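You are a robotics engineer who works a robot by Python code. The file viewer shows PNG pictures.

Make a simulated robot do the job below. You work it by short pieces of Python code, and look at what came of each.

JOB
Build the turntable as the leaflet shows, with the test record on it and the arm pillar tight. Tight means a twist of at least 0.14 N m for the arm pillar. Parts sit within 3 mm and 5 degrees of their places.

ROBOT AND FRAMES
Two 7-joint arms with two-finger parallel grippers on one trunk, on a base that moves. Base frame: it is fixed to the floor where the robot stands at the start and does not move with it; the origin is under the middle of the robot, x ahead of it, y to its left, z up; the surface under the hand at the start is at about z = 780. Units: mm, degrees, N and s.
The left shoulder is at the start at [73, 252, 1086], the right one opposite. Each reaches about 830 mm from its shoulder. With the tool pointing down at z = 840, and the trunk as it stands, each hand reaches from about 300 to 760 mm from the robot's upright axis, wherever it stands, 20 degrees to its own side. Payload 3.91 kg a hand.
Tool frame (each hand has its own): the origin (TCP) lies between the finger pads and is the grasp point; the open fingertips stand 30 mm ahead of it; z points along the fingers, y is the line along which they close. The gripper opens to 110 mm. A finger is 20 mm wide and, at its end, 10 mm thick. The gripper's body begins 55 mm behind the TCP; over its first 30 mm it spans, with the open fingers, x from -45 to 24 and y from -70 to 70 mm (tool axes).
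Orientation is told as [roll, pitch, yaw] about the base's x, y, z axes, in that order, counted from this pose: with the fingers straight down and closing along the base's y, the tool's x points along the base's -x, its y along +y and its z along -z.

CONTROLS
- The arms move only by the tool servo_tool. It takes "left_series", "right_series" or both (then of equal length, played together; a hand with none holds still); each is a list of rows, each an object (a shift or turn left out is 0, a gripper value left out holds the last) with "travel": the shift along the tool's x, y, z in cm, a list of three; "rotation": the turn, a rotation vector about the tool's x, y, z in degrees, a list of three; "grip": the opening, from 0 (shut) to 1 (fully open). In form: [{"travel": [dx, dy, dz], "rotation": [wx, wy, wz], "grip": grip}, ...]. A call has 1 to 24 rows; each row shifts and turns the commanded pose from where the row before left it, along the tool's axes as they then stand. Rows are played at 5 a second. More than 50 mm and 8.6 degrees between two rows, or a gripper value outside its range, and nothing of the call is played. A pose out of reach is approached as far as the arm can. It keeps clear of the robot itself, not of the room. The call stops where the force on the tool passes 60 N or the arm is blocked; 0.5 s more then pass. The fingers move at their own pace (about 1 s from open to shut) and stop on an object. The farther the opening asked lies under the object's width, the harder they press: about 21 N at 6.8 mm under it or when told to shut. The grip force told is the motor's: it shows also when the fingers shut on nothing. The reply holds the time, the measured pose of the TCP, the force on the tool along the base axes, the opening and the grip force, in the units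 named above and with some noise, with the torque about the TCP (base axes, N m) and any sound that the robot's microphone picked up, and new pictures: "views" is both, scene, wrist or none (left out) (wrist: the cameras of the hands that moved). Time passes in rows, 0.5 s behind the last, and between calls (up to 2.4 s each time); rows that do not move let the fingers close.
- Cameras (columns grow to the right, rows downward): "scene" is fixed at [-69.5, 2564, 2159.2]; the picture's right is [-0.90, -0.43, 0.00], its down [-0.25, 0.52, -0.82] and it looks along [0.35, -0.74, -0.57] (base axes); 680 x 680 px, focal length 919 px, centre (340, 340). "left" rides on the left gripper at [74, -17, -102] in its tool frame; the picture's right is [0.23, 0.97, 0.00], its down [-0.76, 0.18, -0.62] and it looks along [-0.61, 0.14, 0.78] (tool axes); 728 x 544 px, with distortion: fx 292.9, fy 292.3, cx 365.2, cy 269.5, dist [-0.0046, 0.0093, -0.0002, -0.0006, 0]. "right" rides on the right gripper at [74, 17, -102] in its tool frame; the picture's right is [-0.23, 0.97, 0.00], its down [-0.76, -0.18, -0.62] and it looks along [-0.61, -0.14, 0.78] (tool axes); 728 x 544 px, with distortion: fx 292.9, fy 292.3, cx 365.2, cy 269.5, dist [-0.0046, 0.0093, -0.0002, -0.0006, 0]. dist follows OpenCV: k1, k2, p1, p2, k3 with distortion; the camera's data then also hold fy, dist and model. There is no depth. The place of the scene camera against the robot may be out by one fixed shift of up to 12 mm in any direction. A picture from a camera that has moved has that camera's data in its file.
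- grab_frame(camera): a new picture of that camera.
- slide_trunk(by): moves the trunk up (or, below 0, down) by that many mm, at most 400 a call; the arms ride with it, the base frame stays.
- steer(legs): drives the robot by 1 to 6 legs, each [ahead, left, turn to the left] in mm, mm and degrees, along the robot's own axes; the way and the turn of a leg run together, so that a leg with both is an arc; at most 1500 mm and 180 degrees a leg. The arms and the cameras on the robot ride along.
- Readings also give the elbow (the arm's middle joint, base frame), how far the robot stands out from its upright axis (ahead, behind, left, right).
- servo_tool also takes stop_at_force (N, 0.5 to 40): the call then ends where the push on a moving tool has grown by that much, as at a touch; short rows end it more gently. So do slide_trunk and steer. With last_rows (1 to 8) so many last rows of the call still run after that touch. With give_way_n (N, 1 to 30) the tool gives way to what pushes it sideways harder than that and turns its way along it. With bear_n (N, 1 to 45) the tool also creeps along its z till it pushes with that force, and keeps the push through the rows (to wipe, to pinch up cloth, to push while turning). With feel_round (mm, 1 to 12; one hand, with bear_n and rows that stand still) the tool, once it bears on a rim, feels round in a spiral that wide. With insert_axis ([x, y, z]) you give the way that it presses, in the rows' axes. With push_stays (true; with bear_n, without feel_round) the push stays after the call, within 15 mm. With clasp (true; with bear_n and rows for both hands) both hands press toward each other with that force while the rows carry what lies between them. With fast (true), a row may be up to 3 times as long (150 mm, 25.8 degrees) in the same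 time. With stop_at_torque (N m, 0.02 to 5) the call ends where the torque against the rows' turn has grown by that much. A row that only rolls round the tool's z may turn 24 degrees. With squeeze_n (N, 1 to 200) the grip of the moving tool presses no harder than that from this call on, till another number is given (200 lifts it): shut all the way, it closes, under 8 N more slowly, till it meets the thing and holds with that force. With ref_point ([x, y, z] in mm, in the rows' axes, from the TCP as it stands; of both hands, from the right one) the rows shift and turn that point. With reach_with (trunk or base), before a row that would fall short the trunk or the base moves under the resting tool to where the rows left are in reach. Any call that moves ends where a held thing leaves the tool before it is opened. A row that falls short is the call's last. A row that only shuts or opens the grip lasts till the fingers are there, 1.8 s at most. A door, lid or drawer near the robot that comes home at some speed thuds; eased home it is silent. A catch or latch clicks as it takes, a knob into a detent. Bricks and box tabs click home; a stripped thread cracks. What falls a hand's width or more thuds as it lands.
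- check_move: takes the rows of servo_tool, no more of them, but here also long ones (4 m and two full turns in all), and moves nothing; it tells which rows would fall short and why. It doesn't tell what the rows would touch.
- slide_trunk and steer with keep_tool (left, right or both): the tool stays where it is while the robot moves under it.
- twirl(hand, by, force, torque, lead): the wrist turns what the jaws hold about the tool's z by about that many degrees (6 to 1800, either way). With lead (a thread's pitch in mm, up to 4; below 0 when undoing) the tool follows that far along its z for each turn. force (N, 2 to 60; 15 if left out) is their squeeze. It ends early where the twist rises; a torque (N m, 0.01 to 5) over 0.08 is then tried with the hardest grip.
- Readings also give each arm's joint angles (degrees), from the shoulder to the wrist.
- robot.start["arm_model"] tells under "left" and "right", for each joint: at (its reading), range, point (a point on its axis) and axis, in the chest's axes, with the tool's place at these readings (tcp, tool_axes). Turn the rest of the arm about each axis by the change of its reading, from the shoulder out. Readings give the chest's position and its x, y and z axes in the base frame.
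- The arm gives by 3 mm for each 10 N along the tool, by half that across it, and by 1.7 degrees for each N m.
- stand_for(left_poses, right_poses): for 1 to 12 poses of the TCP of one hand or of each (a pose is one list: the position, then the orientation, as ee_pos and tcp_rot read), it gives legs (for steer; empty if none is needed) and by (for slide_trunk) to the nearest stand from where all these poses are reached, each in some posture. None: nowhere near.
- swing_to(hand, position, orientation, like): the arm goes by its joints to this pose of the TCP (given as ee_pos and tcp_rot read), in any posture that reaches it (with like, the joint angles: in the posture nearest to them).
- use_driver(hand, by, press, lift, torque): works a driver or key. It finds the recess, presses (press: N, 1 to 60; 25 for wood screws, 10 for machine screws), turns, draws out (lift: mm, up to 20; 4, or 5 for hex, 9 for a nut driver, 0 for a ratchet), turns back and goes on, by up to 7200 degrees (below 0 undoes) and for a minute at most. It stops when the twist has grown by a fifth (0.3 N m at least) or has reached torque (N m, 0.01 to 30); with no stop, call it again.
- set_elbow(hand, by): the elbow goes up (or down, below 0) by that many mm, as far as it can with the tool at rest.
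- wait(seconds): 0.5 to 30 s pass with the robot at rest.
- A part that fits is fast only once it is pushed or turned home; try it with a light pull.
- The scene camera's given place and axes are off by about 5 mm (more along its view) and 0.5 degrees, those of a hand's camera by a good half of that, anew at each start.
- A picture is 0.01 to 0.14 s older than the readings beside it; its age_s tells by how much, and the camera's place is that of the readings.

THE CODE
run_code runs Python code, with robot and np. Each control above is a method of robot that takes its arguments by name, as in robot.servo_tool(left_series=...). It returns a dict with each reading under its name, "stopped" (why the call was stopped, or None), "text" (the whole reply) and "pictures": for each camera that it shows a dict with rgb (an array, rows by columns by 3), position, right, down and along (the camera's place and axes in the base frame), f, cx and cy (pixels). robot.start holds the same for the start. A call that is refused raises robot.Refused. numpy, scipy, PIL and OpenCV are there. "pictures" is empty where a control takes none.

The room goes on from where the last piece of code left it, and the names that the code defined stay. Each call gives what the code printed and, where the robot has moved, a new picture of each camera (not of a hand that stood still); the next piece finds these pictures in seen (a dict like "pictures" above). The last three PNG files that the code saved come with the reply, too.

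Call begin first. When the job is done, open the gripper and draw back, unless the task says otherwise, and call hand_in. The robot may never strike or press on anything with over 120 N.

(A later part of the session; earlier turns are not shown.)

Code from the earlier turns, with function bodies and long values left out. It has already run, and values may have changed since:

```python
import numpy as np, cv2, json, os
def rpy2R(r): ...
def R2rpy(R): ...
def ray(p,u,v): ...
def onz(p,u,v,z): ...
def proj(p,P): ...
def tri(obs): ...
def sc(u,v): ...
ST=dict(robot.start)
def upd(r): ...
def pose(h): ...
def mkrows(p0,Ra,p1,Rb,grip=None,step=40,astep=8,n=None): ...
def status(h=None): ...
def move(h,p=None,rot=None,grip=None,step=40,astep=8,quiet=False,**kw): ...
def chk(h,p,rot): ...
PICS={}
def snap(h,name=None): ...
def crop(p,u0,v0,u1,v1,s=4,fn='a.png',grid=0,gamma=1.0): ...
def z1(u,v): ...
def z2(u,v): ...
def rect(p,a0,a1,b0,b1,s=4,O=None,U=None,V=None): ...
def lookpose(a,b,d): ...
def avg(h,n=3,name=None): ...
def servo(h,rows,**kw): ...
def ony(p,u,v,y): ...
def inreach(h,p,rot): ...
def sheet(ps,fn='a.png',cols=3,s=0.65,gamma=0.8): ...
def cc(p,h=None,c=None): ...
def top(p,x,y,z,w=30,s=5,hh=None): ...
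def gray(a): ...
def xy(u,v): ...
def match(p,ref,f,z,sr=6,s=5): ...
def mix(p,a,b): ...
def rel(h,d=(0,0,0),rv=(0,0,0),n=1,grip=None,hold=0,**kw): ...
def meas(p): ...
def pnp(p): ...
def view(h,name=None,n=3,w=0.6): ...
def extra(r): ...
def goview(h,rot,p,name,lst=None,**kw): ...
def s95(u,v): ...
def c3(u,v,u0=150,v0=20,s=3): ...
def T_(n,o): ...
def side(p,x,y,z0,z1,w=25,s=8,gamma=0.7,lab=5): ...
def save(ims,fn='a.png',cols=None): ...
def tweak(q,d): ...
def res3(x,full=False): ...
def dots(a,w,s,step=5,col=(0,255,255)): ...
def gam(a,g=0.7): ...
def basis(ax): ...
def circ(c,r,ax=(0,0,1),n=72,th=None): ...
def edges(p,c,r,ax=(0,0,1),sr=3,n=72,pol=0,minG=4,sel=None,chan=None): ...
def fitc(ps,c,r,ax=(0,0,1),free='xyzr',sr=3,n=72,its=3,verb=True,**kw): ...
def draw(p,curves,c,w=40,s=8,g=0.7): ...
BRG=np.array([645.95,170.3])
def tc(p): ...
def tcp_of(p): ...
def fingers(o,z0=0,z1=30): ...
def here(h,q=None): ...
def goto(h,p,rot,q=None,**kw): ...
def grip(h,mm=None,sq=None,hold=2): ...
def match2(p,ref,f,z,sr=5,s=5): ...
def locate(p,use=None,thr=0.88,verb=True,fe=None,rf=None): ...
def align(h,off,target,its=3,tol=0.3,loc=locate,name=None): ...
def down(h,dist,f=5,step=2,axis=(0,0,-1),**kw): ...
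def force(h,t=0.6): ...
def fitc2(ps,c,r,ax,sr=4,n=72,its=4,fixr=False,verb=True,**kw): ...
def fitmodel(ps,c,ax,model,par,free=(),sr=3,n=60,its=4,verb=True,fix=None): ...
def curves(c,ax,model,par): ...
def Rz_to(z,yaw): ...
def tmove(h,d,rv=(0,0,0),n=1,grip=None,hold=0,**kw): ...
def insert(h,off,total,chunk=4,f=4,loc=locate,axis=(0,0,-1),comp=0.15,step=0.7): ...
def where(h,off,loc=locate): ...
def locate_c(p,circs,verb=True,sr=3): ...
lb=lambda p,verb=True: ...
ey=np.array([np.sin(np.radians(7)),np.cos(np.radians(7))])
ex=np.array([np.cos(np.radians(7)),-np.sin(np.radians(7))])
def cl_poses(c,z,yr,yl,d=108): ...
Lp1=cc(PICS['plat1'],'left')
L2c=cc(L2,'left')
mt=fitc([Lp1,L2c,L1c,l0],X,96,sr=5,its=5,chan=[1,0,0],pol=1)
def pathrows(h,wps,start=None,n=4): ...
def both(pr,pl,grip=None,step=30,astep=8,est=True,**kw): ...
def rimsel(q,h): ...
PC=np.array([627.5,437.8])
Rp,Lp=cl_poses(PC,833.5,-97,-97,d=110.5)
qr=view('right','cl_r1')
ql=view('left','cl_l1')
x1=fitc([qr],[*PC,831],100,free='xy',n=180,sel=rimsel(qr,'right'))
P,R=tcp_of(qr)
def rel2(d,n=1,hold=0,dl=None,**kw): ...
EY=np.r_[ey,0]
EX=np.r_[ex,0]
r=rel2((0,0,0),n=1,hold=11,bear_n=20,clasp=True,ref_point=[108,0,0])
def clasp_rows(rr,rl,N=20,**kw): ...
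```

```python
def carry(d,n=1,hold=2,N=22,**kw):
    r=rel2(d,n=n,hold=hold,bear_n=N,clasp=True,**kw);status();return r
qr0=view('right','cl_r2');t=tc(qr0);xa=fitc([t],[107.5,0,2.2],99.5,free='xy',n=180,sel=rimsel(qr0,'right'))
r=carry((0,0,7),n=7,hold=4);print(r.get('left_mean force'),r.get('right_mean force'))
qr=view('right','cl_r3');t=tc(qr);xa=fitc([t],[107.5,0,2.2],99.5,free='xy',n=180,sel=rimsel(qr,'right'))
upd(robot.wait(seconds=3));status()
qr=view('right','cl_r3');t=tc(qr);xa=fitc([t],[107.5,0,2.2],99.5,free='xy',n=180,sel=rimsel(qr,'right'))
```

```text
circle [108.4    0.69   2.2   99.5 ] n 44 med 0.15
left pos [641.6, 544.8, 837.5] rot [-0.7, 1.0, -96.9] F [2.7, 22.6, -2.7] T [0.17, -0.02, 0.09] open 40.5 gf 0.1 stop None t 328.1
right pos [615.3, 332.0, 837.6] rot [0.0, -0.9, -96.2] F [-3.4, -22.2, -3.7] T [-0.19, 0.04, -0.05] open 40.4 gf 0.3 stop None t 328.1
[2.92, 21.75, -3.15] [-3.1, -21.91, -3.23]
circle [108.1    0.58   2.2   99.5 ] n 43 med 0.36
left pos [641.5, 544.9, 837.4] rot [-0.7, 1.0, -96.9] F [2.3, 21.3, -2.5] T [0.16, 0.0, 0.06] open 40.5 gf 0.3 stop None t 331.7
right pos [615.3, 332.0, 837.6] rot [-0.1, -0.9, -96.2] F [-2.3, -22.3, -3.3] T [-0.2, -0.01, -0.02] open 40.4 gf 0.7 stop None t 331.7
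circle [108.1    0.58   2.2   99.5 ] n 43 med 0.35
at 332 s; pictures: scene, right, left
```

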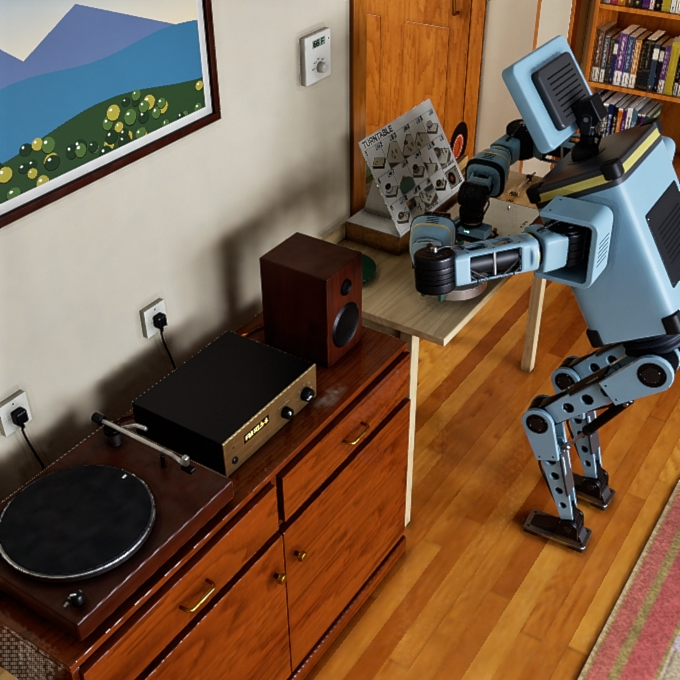

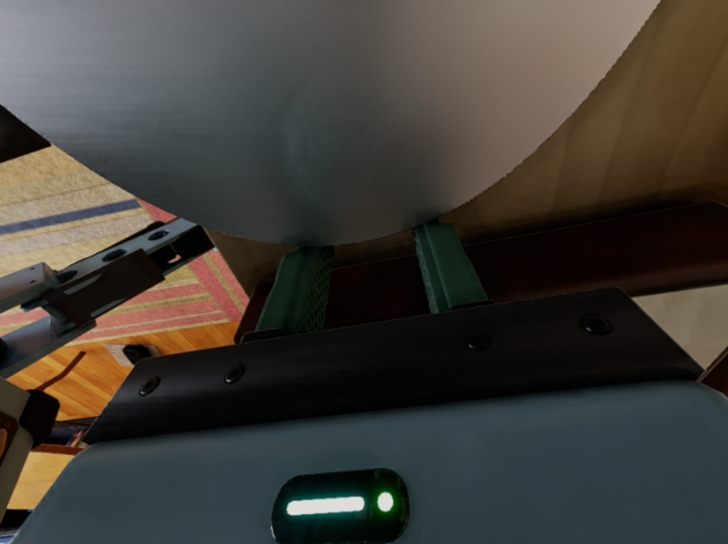

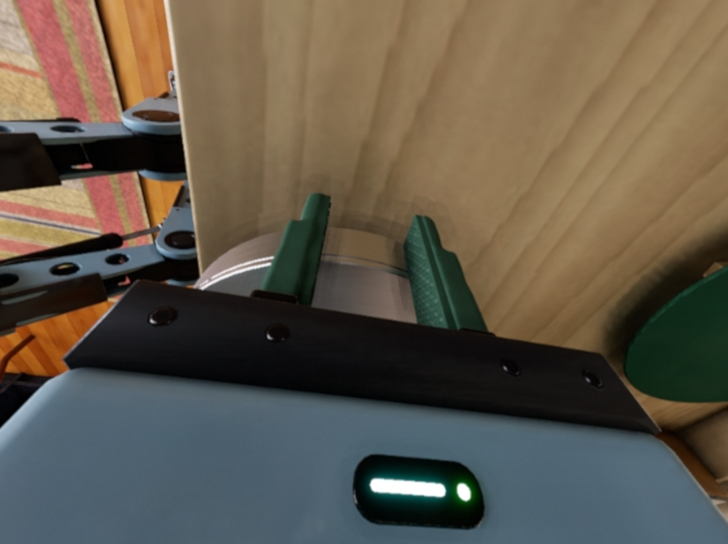

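```python
r=carry((0,0,111),n=14,hold=2,N=25)
if not r['stopped']:
    c=(np.array(ST['left_ee_pos'])+ST['right_ee_pos'])/2;d=np.r_[BRG-c[:2],0];print(d)
    r=carry(d/2,n=16,hold=2,N=25)
    if not r['stopped']: r=carry(d/2,n=16,hold=2,N=25)
qr=view('right','cl_r4');ql=view('left','cl_l4')
xa=fitc([tc(qr)],[108,0.5,2.2],99.5,free='xy',n=180,sel=rimsel(qr,'right'))
print(tcp_of(qr)[0],tcp_of(ql)[0],(tcp_of(qr)[0]+tcp_of(ql)[0])/2,ST['right_joint angles'],ST['left_joint angles'])
```

```text
left pos [639.9, 544.1, 949.1] rot [-0.8, 1.0, -96.8] F [3.8, 23.2, -3.0] T [0.15, -0.03, 0.09] open 40.5 gf 0.1 stop None t 335.9
right pos [615.9, 330.6, 948.2] rot [0.0, -0.8, -95.9] F [-3.7, -24.3, -4.2] T [-0.18, -0.06, 0.05] open 40.4 gf 1.3 stop None t 335.9
[  18.05 -267.05    0.  ]
left pos [648.6, 410.4, 950.8] rot [-0.9, 1.3, -96.7] F [4.5, 24.5, -3.0] T [0.3, 0.04, 0.17] open 40.6 gf 1.0 stop None t 340.0
right pos [623.7, 198.4, 946.9] rot [-0.1, -0.8, -95.8] F [-4.6, -23.2, -3.9] T [-0.18, -0.08, 0.15] open 40.4 gf 0.3 stop None t 340.0
left pos [656.1, 279.7, 954.4] rot [-0.7, 1.7, -96.6] F [4.7, 23.7, -5.1] T [0.56, -0.02, 0.18] open 40.7 gf 0.6 stop None t 343.8
right pos [633.2, 64.8, 944.9] rot [-0.1, -0.5, -95.6] F [-5.2, -23.1, -2.8] T [-0.17, -0.08, 0.35] open 40.0 gf 1.0 stop None t 343.8
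circle [107.35   0.51   2.2   99.5 ] n 25 med 0.59
[633.4   64.45 944.99] [656.51 279.04 954.54] [644.95 171.74 949.77] [127.3, 51.2, -88.5, 115.5, -83.8, 94.6, -26.5] [126.9, 9.9, -86.6, 94.1, 96.7, -95.9, -5.2]
at 345 s; pictures: scene, right, left
```

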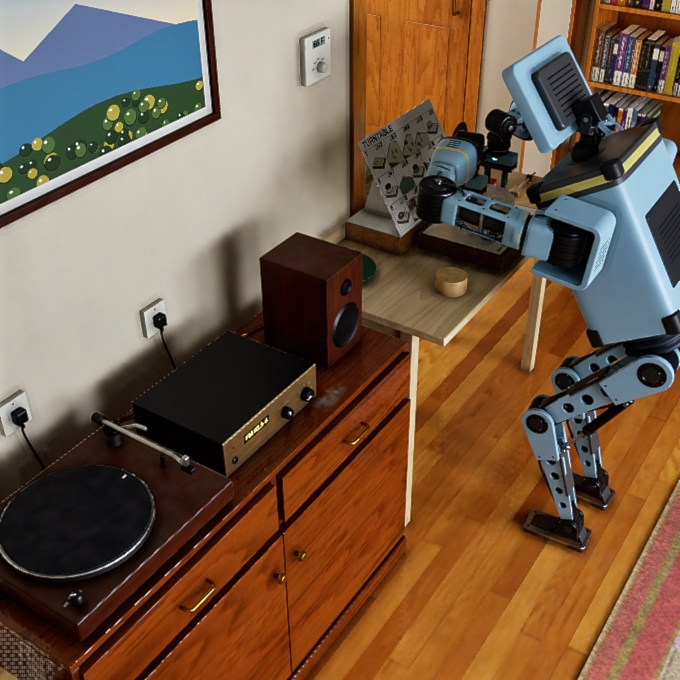

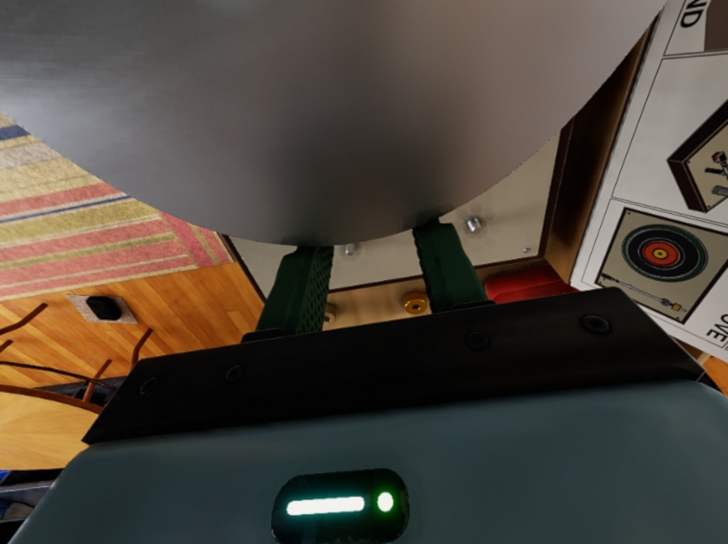

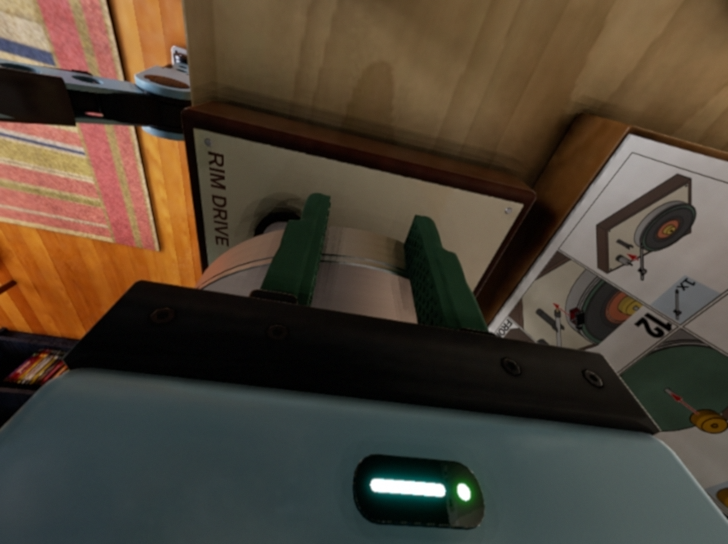

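```python
RC={'right':rpy2R([0,-0.2,-96.1]),'left':rpy2R([-0.4,0.1,-97.3])}
def rel2(d,n=1,hold=0,dl=None,**kw):
    rows={}
    for h,dd in(('right',d),('left',d if dl is None else dl)):
        rows[h]=mkrows(np.zeros(3),RC[h],np.array(dd,float),RC[h],n=n)+[{}]*hold
    r=upd(robot.servo_tool(right_series=rows['right'],left_series=rows['left'],**kw));extra(r);return r
r=carry((-1.5,0,4.7),dl=(1.5,0,-4.7),n=8,hold=3,N=25)
def centre(verb=True):
    qr=view('right','cl_r5',n=2);ql=view('left','cl_l5',n=2,w=0)
    ql2=locate(ql,use=[1,2,3],verb=verb)
    pr,pl=tcp_of(qr)[0],tcp_of(ql2)[0]
    print('R',pr,'L',pl,'mid',(pr+pl)/2,'diff',pl-pr,'F',ST['right_ft_force'],ST['left_ft_force'])
    return qr,ql2,pr,pl
qr,ql,pr,pl=centre()
xa=fitc([tc(qr)],[108,0.5,2.2],99.5,free='xy',n=180,sel=rimsel(qr,'right'));print(pr+tcp_of(qr)[1]@xa[:3])
```

```text
left pos [658.8, 278.3, 950.5] rot [-0.7, 1.2, -96.9] F [3.8, 25.2, -2.6] T [0.19, 0.01, 0.04] open 40.7 gf 0.7 stop None t 347.4
right pos [631.2, 65.2, 950.4] rot [0.0, -0.8, -96.2] F [-3.0, -25.2, -2.9] T [-0.2, -0.02, 0.06] open 40.0 gf 1.3 stop None t 347.4
locate [1, 2, 3] [-0.16 -0.72  0.1  -0.04  0.01  0.01] res px 0.03
R [631.72  64.91 949.68] L [657.97 277.33 950.33] mid [644.84 171.12 950.  ] diff [ 26.25 212.42   0.66] F [-3.7, -24.0, -3.4] [3.8, 25.3, -3.9]
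circle [108.1    0.92   2.2   99.5 ] n 42 med 0.18
[644.34 172.23 946.03]
at 348 s; pictures: scene, right, left
```

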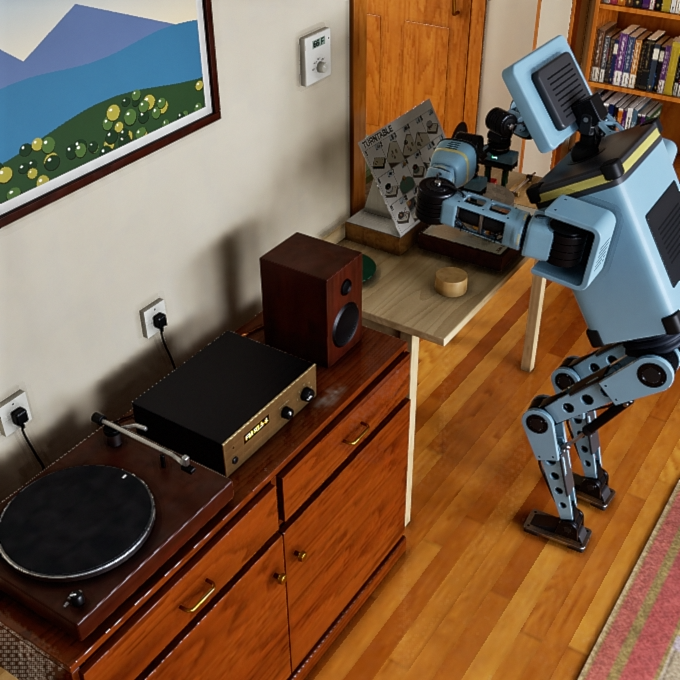

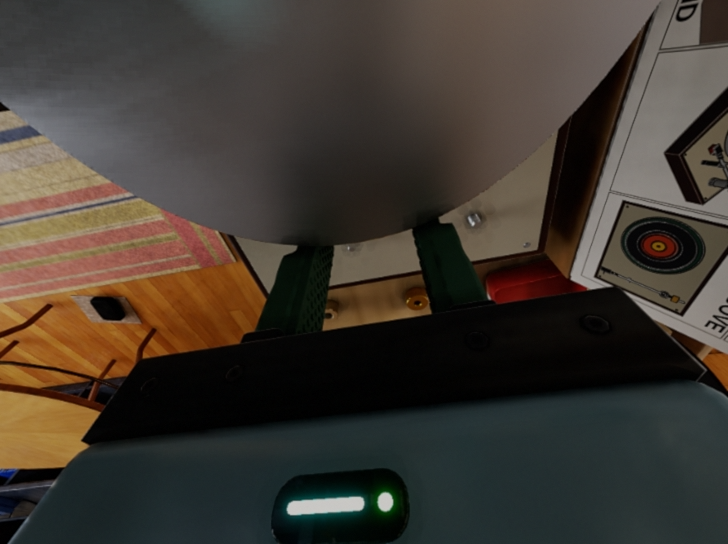

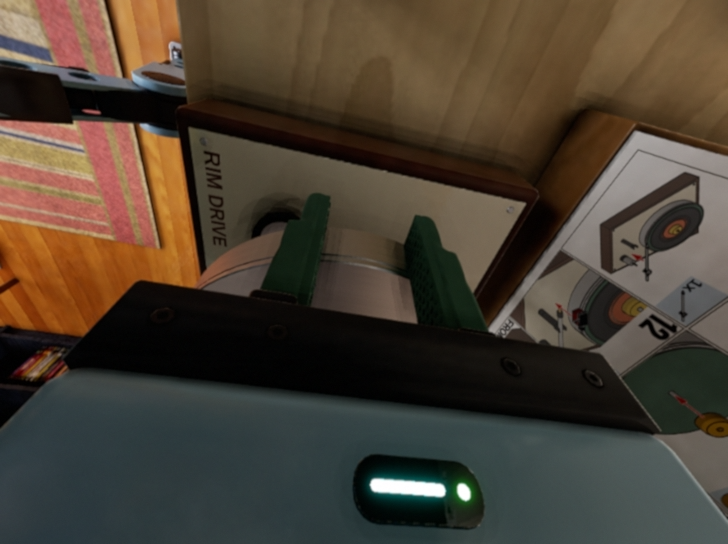

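```python
r=carry((1.3,-0.9,-25),dl=(1.3,-0.9,-25.5),n=8,hold=3,N=25)
qr,ql,pr,pl=centre()
r=carry((*(BRG-(pr+pl)[:2]/2),-12),n=8,hold=3,N=25)
qr,ql,pr,pl=centre()
```

```text
left pos [659.4, 276.0, 924.2] rot [-0.7, 1.2, -97.0] F [3.0, 25.9, -3.5] T [0.18, -0.01, 0.04] open 40.7 gf 0.6 stop None t 350.5
right pos [632.2, 64.6, 924.2] rot [0.0, -0.8, -96.3] F [-2.7, -25.1, -3.0] T [-0.21, 0.02, 0.01] open 40.0 gf 1.1 stop None t 350.5
locate [1, 2, 3] [ 0.07 -0.32 -0.17  0.01 -0.01  0.04] res px 0.04
R [632.87  63.87 923.88] L [659.45 276.42 924.04] mid [646.16 170.15 923.96] diff [ 26.58 212.56   0.16] F [-4.0, -24.6, -2.6] [3.1, 25.4, -3.6]
left pos [658.4, 277.9, 912.0] rot [-0.7, 1.2, -96.9] F [4.2, 24.9, -3.8] T [0.17, 0.03, 0.09] open 40.7 gf 1.2 stop None t 353.5
right pos [633.1, 64.5, 911.7] rot [-0.1, -0.8, -96.1] F [-3.8, -25.3, -2.9] T [-0.25, -0.02, 0.11] open 40.0 gf 1.9 stop None t 353.5
locate [1, 2, 3] [ 0.29 -1.53  0.   -0.01 -0.02  0.11] res px 0.06
R [633.51  63.82 911.78] L [659.19 276.58 911.97] mid [646.35 170.2  911.88] diff [ 25.67 212.76   0.19] F [-3.9, -26.1, -2.3] [3.4, 24.4, -3.0]
at 354 s; pictures: scene, right, left
```

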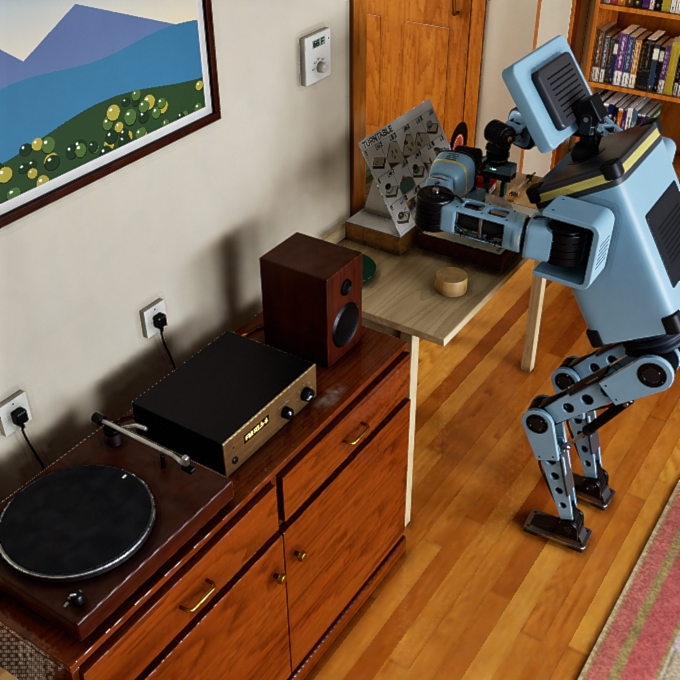

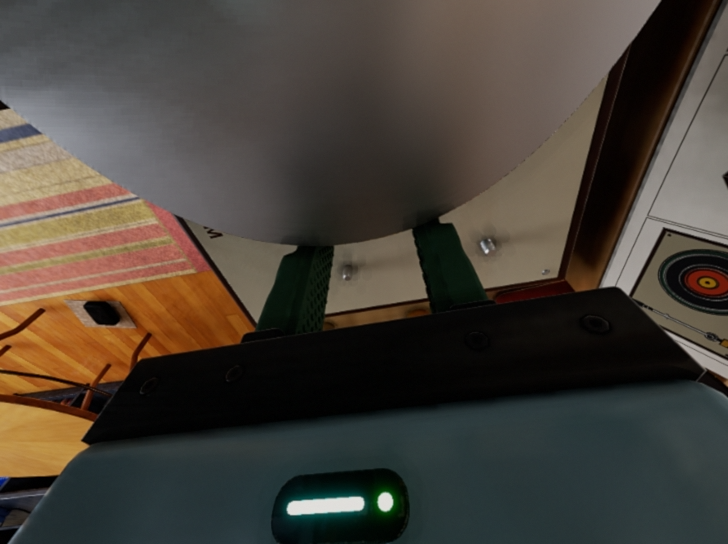

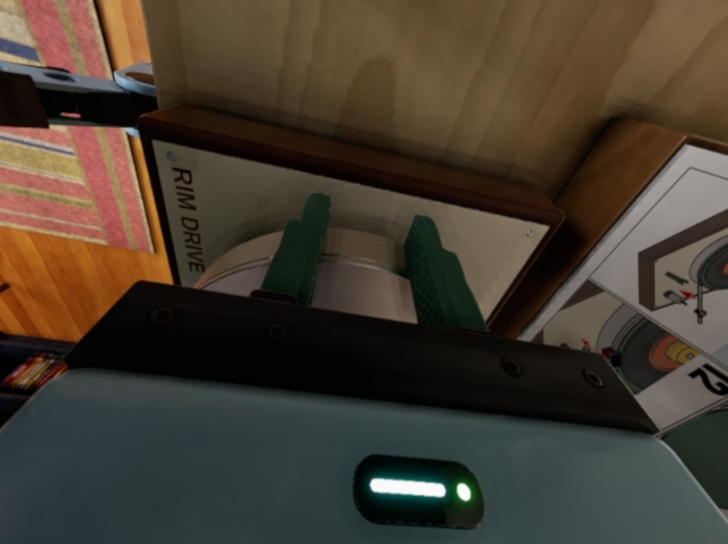

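```python
def netF(r): return np.array(r['left_mean force'])+np.array(r['right_mean force'])
for i in range(12):
    r=rel2((0,0,-3),n=4,hold=4,bear_n=25,clasp=True);F=netF(r)
    z=(r['left_ee_pos'][2]+r['right_ee_pos'][2])/2;print(i,round(z,1),F)
    if r['stopped'] or F[2]>-3.5: break
qr,ql,pr,pl=centre()
```

```text
0 909.4 [ 0.19 -0.33 -6.31]
1 906.8 [ 0.38 -0.15 -5.55]
2 902.9 [ 0.07 -0.22 -6.59]
3 901.2 [-0.04  0.03 -6.47]
4 898.4 [ 0.45  0.22 -6.11]
5 895.6 [ 0.64 -0.01 -6.4 ]
6 892.9 [ 0.47  0.38 -6.3 ]
7 889.4 [-0.17 -0.4  -6.49]
8 886.6 [ 1.42 -0.32 -5.99]
9 883.5 [ 1.08 -0.33 -6.11]
10 880.8 [ 2.81 -0.57 -5.88]
11 879.8 [3.13 0.07 0.39]
locate [1, 2] [-0.05 -0.44  0.11 -0.02  0.01  0.  ] res px 0.01
R [633.07  63.44 879.71] L [659.83 276.44 880.1 ] mid [646.45 169.94 879.9 ] diff [ 26.76 213.     0.39] F [-1.5, -24.7, 0.0] [4.8, 23.1, 0.7]
at 376 s; pictures: scene, right, left
```

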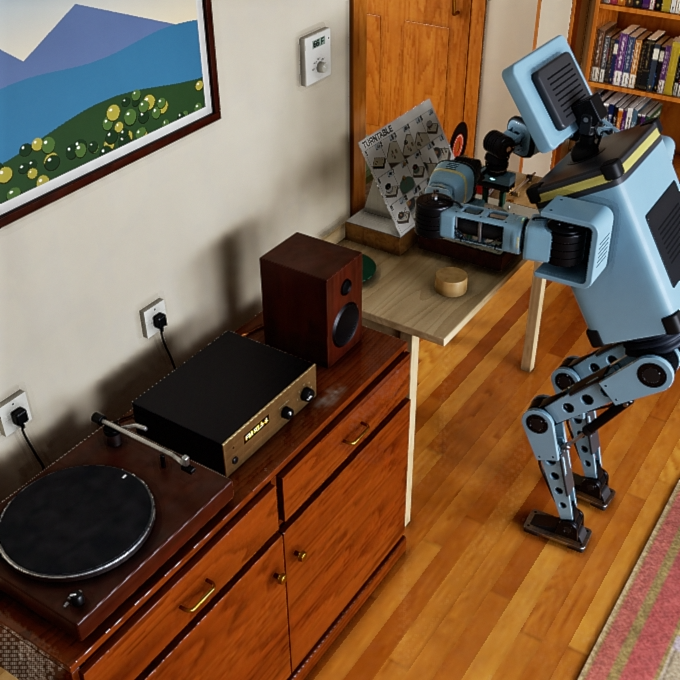

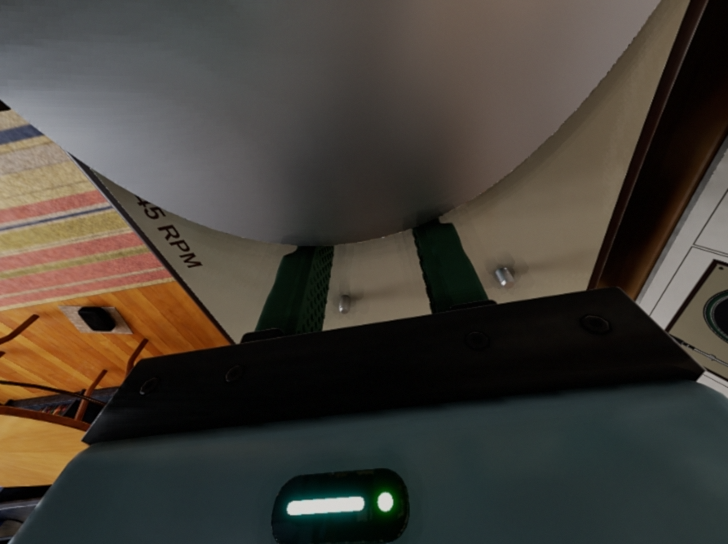

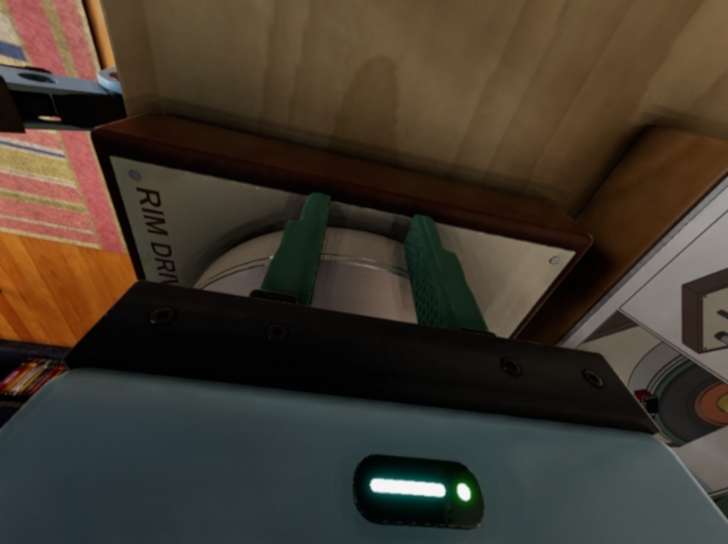

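```python
r=rel2((0.4,0,-2.5),n=4,hold=4,bear_n=25,clasp=True);print(netF(r),r['left_ee_pos'],r['right_ee_pos'])
r=rel2((0,0,2.0),n=4,hold=4,bear_n=25,clasp=True);print(netF(r),r['left_ee_pos'],r['right_ee_pos'])
r=rel2(-EY*8,dl=EY*8,n=8,hold=2);status()
r=rel2(-EY*6,dl=EY*6,n=2);status()
r=rel2((0,0,70),n=4);status()
```

```text
[ 3.12 -0.6   8.92] [659.3, 276.6, 880.4] [632.4, 64.4, 879.1]
[ 3.02 -0.38  1.27] [659.3, 276.6, 880.4] [632.4, 64.5, 879.2]
left pos [658.5, 277.5, 879.2] rot [-0.5, 0.2, -97.2] F [0.3, 1.7, -1.3] T [0.03, 0.0, 0.09] open 40.6 gf 0.6 stop None t 382.0
right pos [632.4, 63.4, 880.1] rot [0.1, 0.0, -96.0] F [1.0, -3.2, -0.7] T [-0.08, -0.04, -0.09] open 40.0 gf 0.3 stop None t 382.0
left pos [658.7, 283.0, 881.4] rot [-0.4, 0.1, -97.4] F [-0.2, -1.1, -0.2] T [0.0, 0.04, 0.03] open 40.3 gf 0.1 stop None t 382.8
right pos [632.9, 59.6, 882.0] rot [0.1, 0.3, -95.7] F [-0.1, 1.2, 0.5] T [-0.02, 0.01, 0.0] open 39.5 gf 0.1 stop None t 382.8
left pos [659.2, 282.3, 949.7] rot [-0.4, 0.1, -97.4] F [0.1, 1.0, -0.8] T [-0.01, 0.0, 0.02] open 40.3 gf 0.0 stop None t 384.1
right pos [632.4, 58.3, 950.9] rot [0.1, 0.3, -95.7] F [0.2, -0.2, -0.3] T [0.03, -0.02, 0.0] open 39.5 gf 0.1 stop None t 384.1
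at 384 s; pictures: scene, right, left
```

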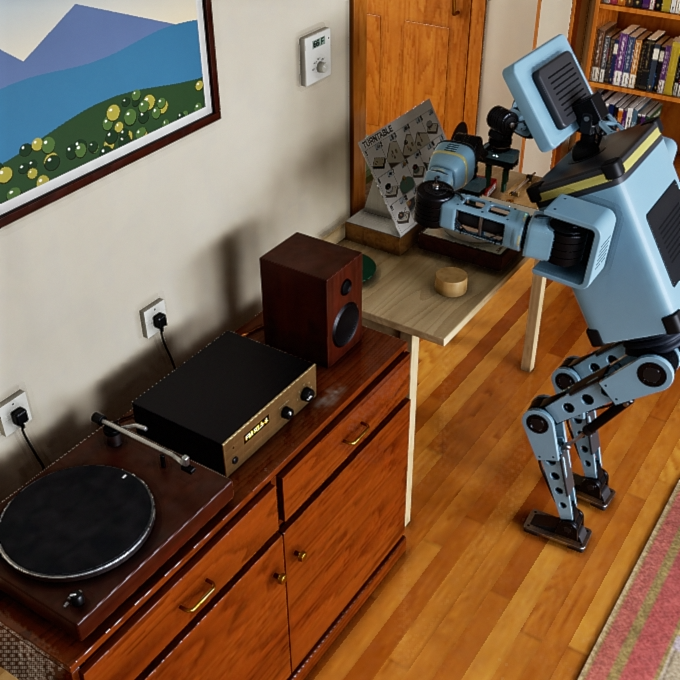

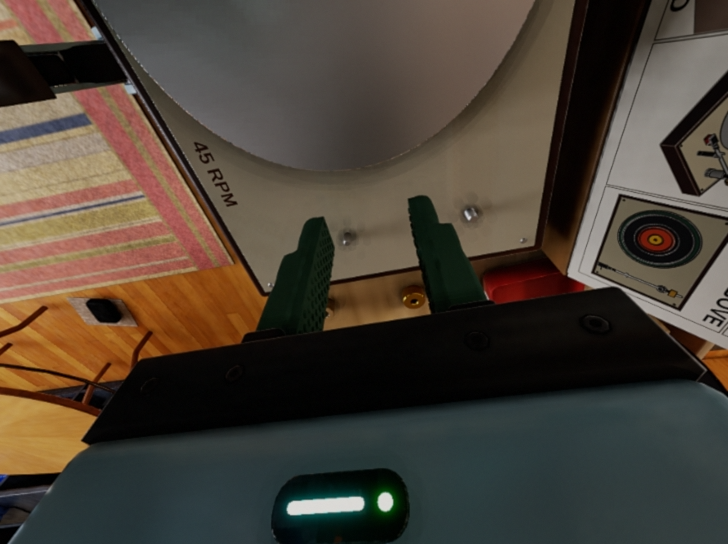

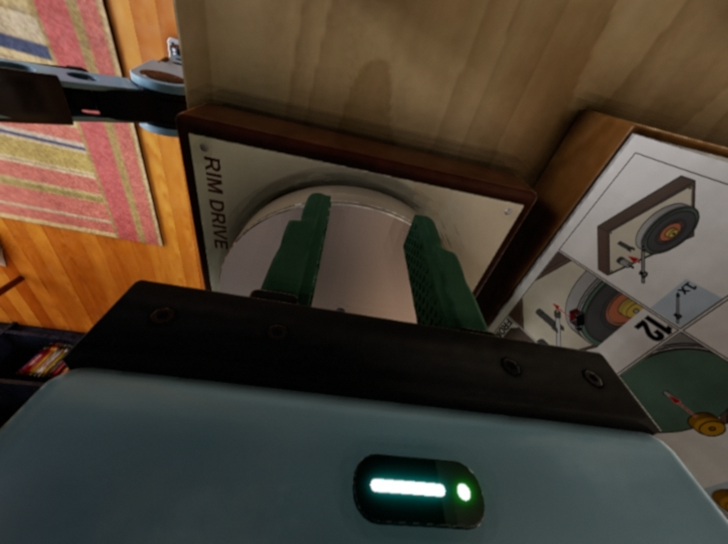

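```python
move('left',[640,420,1000],[0,0,-50]);
move('right',[600,150,1010],[0,0,-7],grip=1)
qa=locate(view('right','pt0'),use=[1,2,3,4,5])
move('right',[570,150,990],[0,-25,-7]);qb=locate(view('right','pt1'),use=[1,2,3,4,5])
PM=[(0,'r',1,dict()),('hb','r',-1,dict())]
okuv=lambda P,uv: uv[1]<175 or (275<uv[0]<465 and uv[1]<290)
c_,a_,p_=fitmodel([qa,qb],[*BRG,877],[0,0,1],[(0,'r',1,dict(sel=okuv)),('hb','r',-1,dict(sel=okuv))],dict(r=99.5,hb=-31),['r'],n=120)
save([draw(p,[circ(c_,p_['r'],a_,120),circ(c_-31*a_,p_['r'],a_,120),circ([*BRG,899.7],2,n=8)],(365,170),170,2) for p in(qa,qb)])
move('right',[600,150,1030],[0,0,-7])
q=goview('left',[0,-40,-7],[830,490,930],'mat0')
save([draw(q,[circ(mt[:3],mt[3],n=120)],(365,150),170,3)],'b.png')
```

```text
left pos [639.4, 421.2, 999.4] rot [0.0, -0.3, -49.7] F [0.3, 0.7, -0.4] T [-0.03, 0.01, 0.02] open 40.3 gf 0.0 stop None t 385.8
right pos [600.0, 150.0, 1010.3] rot [-0.4, -0.1, -7.2] F [-0.2, 0.0, -0.1] T [0.01, -0.01, 0.01] open 109.6 gf 0.0 stop None t 388.6
locate [4, 5] [-0.05  0.19 -0.08  0.02  0.   -0.  ] res px 0.0
right pos [571.4, 152.5, 991.0] rot [0.5, -24.5, -7.2] F [0.1, 0.1, 0.7] T [0.01, 0.0, -0.01] open 109.6 gf 0.1 stop None t 390.5
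locate: nothing
c [644.63 170.78 878.26] axis [-0.0, 0.001, 1.0] tilt 0.1 {'r': 99.04, 'hb': -31.0} n 126 med 0.11
right pos [598.4, 147.5, 1028.3] rot [-0.2, -0.1, -6.6] F [0.2, -0.4, 0.3] T [0.03, 0.01, -0.04] open 109.6 gf 0.0 stop None t 392.3
left pos [827.9, 490.0, 929.8] rot [-0.2, -39.6, -7.0] F [0.0, 0.1, -0.3] T [0.02, 0.0, 0.02] open 40.3 gf 0.1 stop None t 394.4
[573.9, 785.2, 1072.7]
at 395 s; pictures: scene, right, left, a.png, b.png
```

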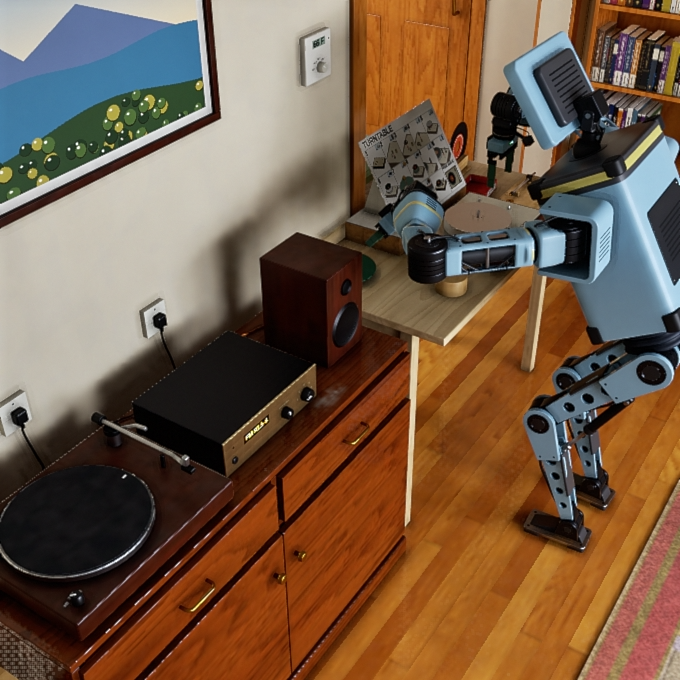

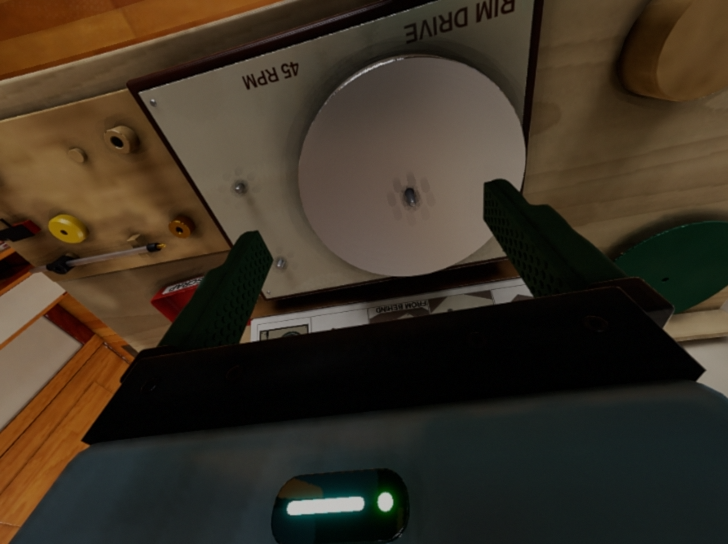

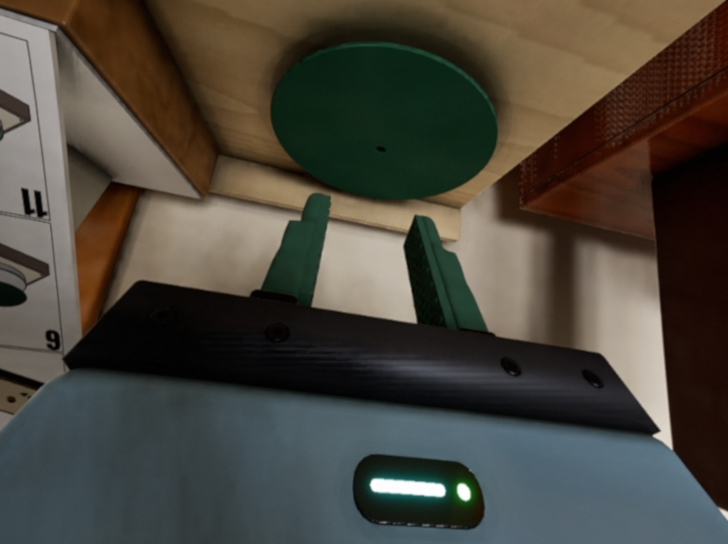

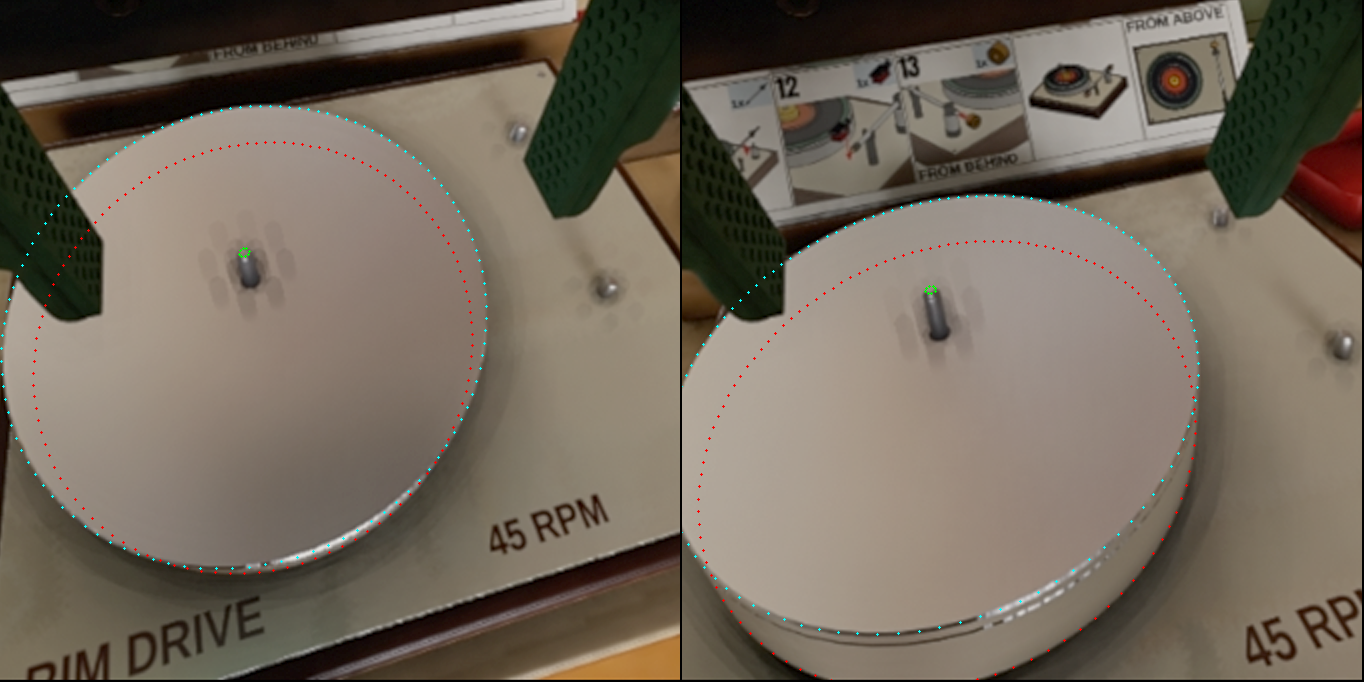

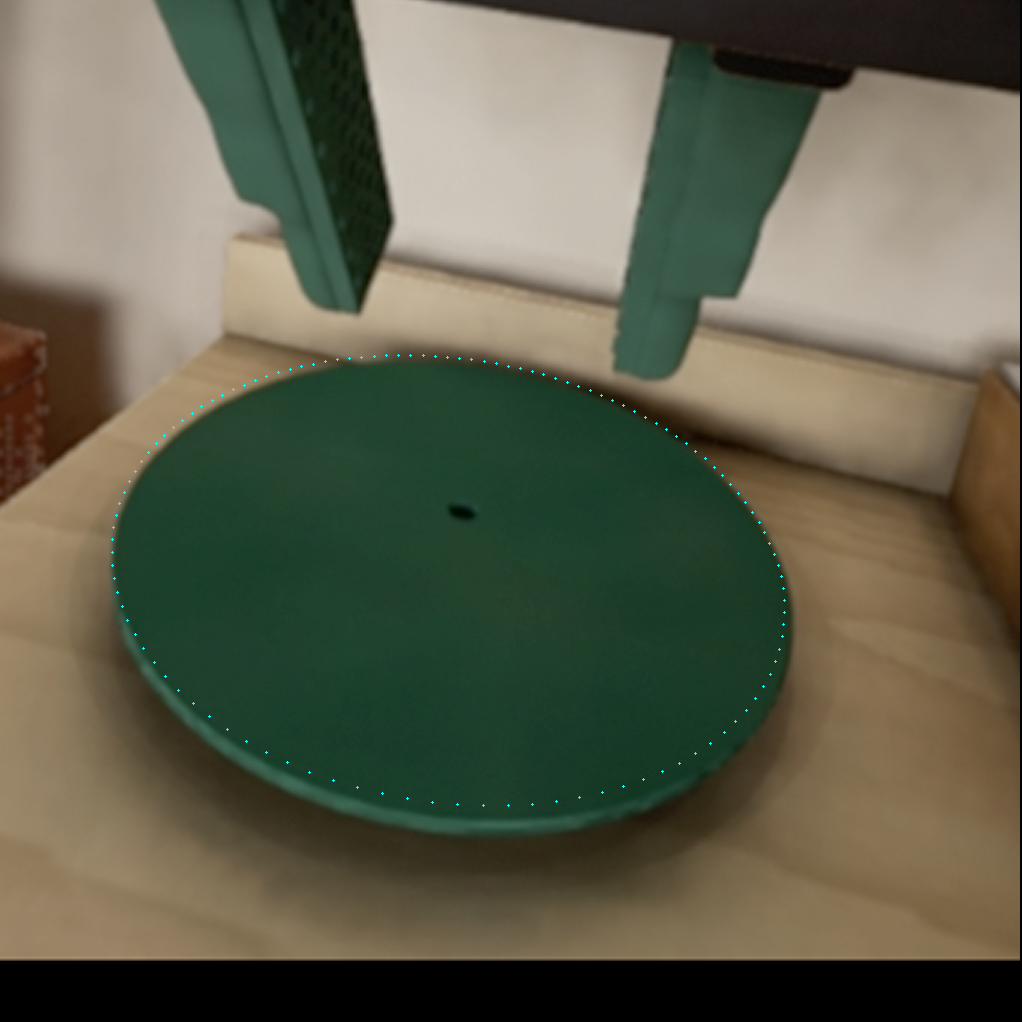

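```python
m0=PICS['mat0']
m1=goview('left',[0,-60,-7],[800,490,868],'mat1',stop_at_force=6)
move('left',[800,490,940],[0,-40,-7])
m2=goview('left',[0,-20,-12],[880,480,930],'mat2')
MV=[p for p in(m0,m1,m2) if p]+[Lp1,L2c]
hc=fitc([m0,m2] if m2 else [m0,L2c],onz(m0,381,148.5,798),3.6,pol=1,minG=1.5)
MM=[(0,'r',1,dict(chan=[1,0,0],pol=1,sel=okuv)),('hb','r',-1,dict(chan=[1,0,0],pol=1,sel=okuv))]
mc,ma,mp=fitmodel(MV,hc[:3],[0,0,1],MM,dict(r=96,hb=-3),['r','hb'],n=120,sr=4,its=5)
save([draw(p,curves(mc,ma,MM,mp),(365,150),150,2) for p in MV[:3]],'a.png')
save([side(m1,mc[0]-96,mc[1]+10,775,815,70,8)],'b.png')
print('stand back-left bottom',onz(m0,218,155,780),'board',onz(m0,461,207,780),'stand side',onz(m0,143,0,780))
```

```text
left pos [801.3, 488.5, 868.1] rot [0.4, -60.2, -7.0] F [-0.5, -0.4, 0.0] T [-0.04, -0.01, 0.02] open 40.3 gf 0.0 stop None t 398.1
[553.9, 798.9, 1020.1]
left pos [801.0, 489.0, 941.2] rot [0.0, -39.9, -7.4] F [0.2, 0.5, 0.0] T [0.05, 0.0, -0.01] open 40.3 gf 0.1 stop None t 399.8
left pos [879.6, 481.1, 929.8] rot [0.0, -19.8, -11.9] F [-0.5, -0.2, -0.1] T [0.01, 0.01, 0.02] open 40.3 gf 0.3 stop None t 400.8
[612.9, 723.4, 1089.8]
circle [938.24 488.82 800.47   3.76] n 144 med 0.2
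c [938.65 487.6  801.56] axis [-0.001, 0.001, 1.0] tilt 0.1 {'r': 94.96, 'hb': -2.39} n 286 med 0.25
stand back-left bottom [1029.74  298.59  780.  ] board [1062.9   607.73  780.  ] stand side [859.74 327.41 780.  ]
at 401 s; pictures: scene, left, a.png, b.png
```

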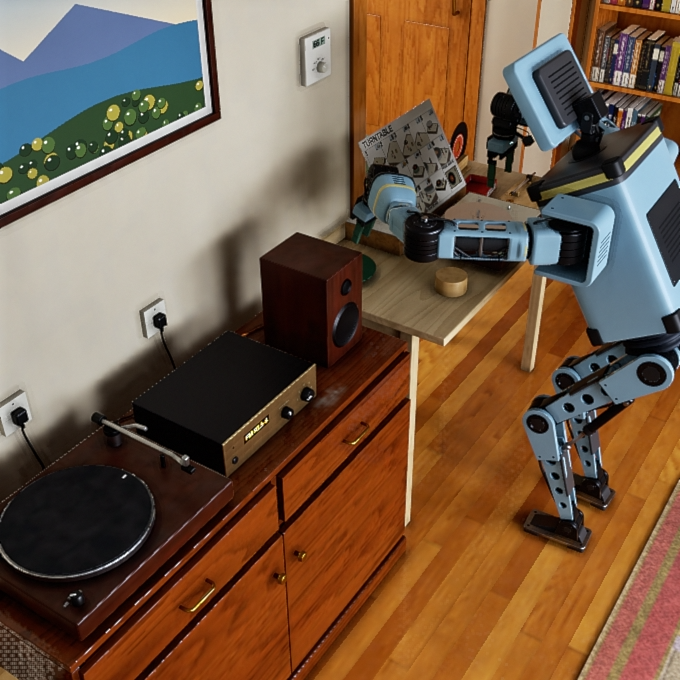

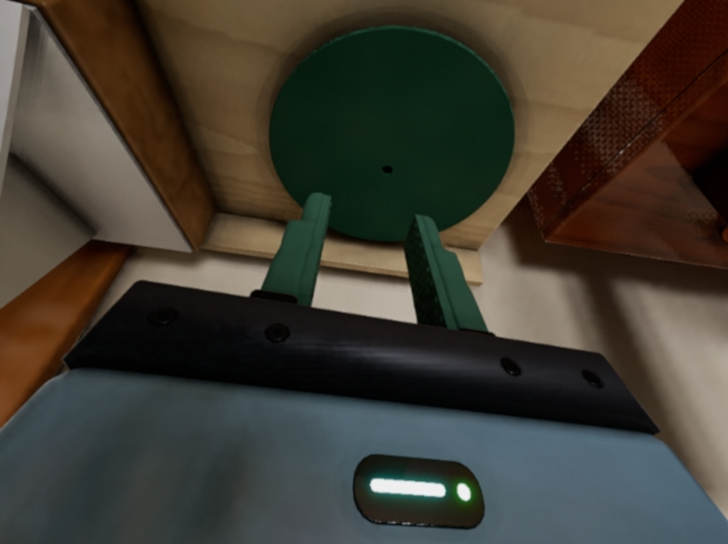

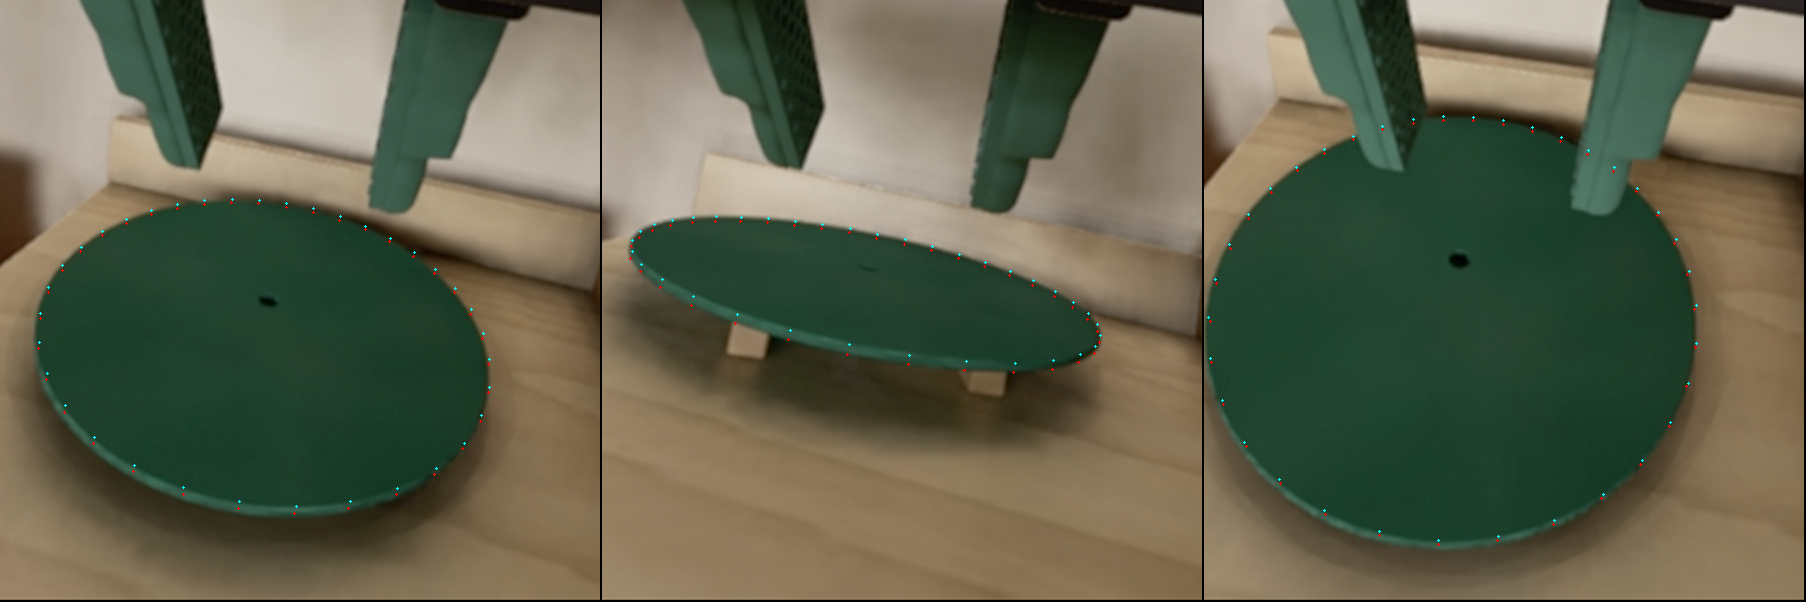

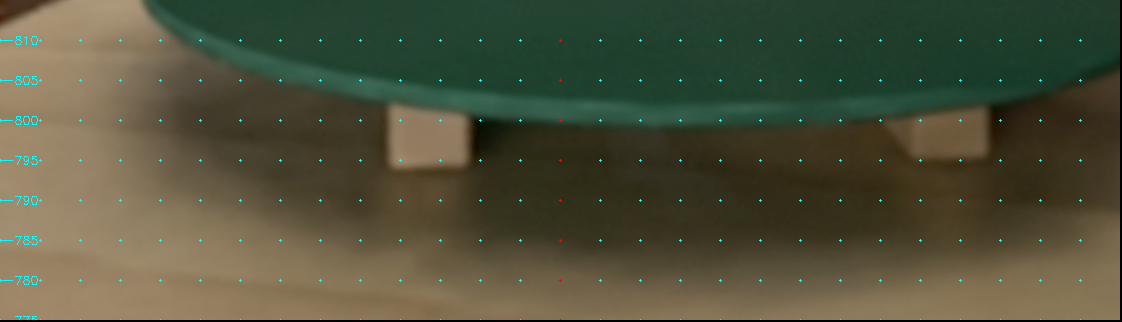

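```python
MC=np.array([938.5,488,802.]);Z=np.array([0,0,1.])
t=tc(m0)
def onaxis(p,u,v,k,val):
    o,d=ray(p,u,v);return o+d*(val-o[k])/d[k]
print('rail ends',onaxis(t,137,281,0,24),onaxis(t,597,349,0,24),onaxis(t,65,360,0,24),onaxis(t,661,433,0,24))
print('finger',[onaxis(t,u,v,0,10) for u,v in((330,196),(307,196),(301,221),(288,221),(263,291))])
def Rflat(a,th,sg):
    a=np.array(a,float);th=np.radians(th);z=a*np.cos(th)-Z*np.sin(th);n=a*np.sin(th)+Z*np.cos(th);y=sg*n
    return np.stack([np.cross(y,z),y,z],1),z,n
def dirv(yaw): return np.array([np.cos(np.radians(yaw)),np.sin(np.radians(yaw)),0])
def pathR(h,wps,n=4):
    p0,Ra=pose(h);rows=[]
    for p1,Rb in wps: rows+=mkrows(p0,Ra,np.array(p1,float),Rb,n=n);p0,Ra=np.array(p1,float),Rb
    return rows
E=MC-95*EX
for sg in(1,-1):
    R1,z1_,n1=Rflat(EX,18,sg);R2,z2_,n2=Rflat(EX,0,sg);R3,z3_,n3=Rflat(dirv(-80),0,sg)
    W=[(E+[-60,0,140],Rflat(EX,40,sg)[0]),(E+[-40,0,38],R1),(E+[0,0,38],R1),(E+[-80,0,130],R2),(np.r_[BRG,940]-105*dirv(-80),R3),(np.r_[BRG,889]-105*dirv(-80),R3)]
    print(sg,robot.check_move(left_series=pathR('left',W))['text'])
print(ST['left_joint angles'])
```

```text
rail ends [ 24.   -54.07 -57.03] [ 24.    52.36 -55.57] [ 24.   -53.7  -74.94] [ 24.    52.36 -75.42]
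finger [array([ 10.  , -21.53,  28.95]), array([ 10.  , -31.59,  23.92]), array([ 10.  , -30.47,   1.27]), array([ 10.  , -35.15,  -0.63]), array([ 10.  , -34.08, -40.25])]
1 every row is in reach
-1 every row is in reach
[120.3, 35.2, -86.0, 81.7, 75.8, -78.8, 42.3]
at 401 s; pictures: scene
```

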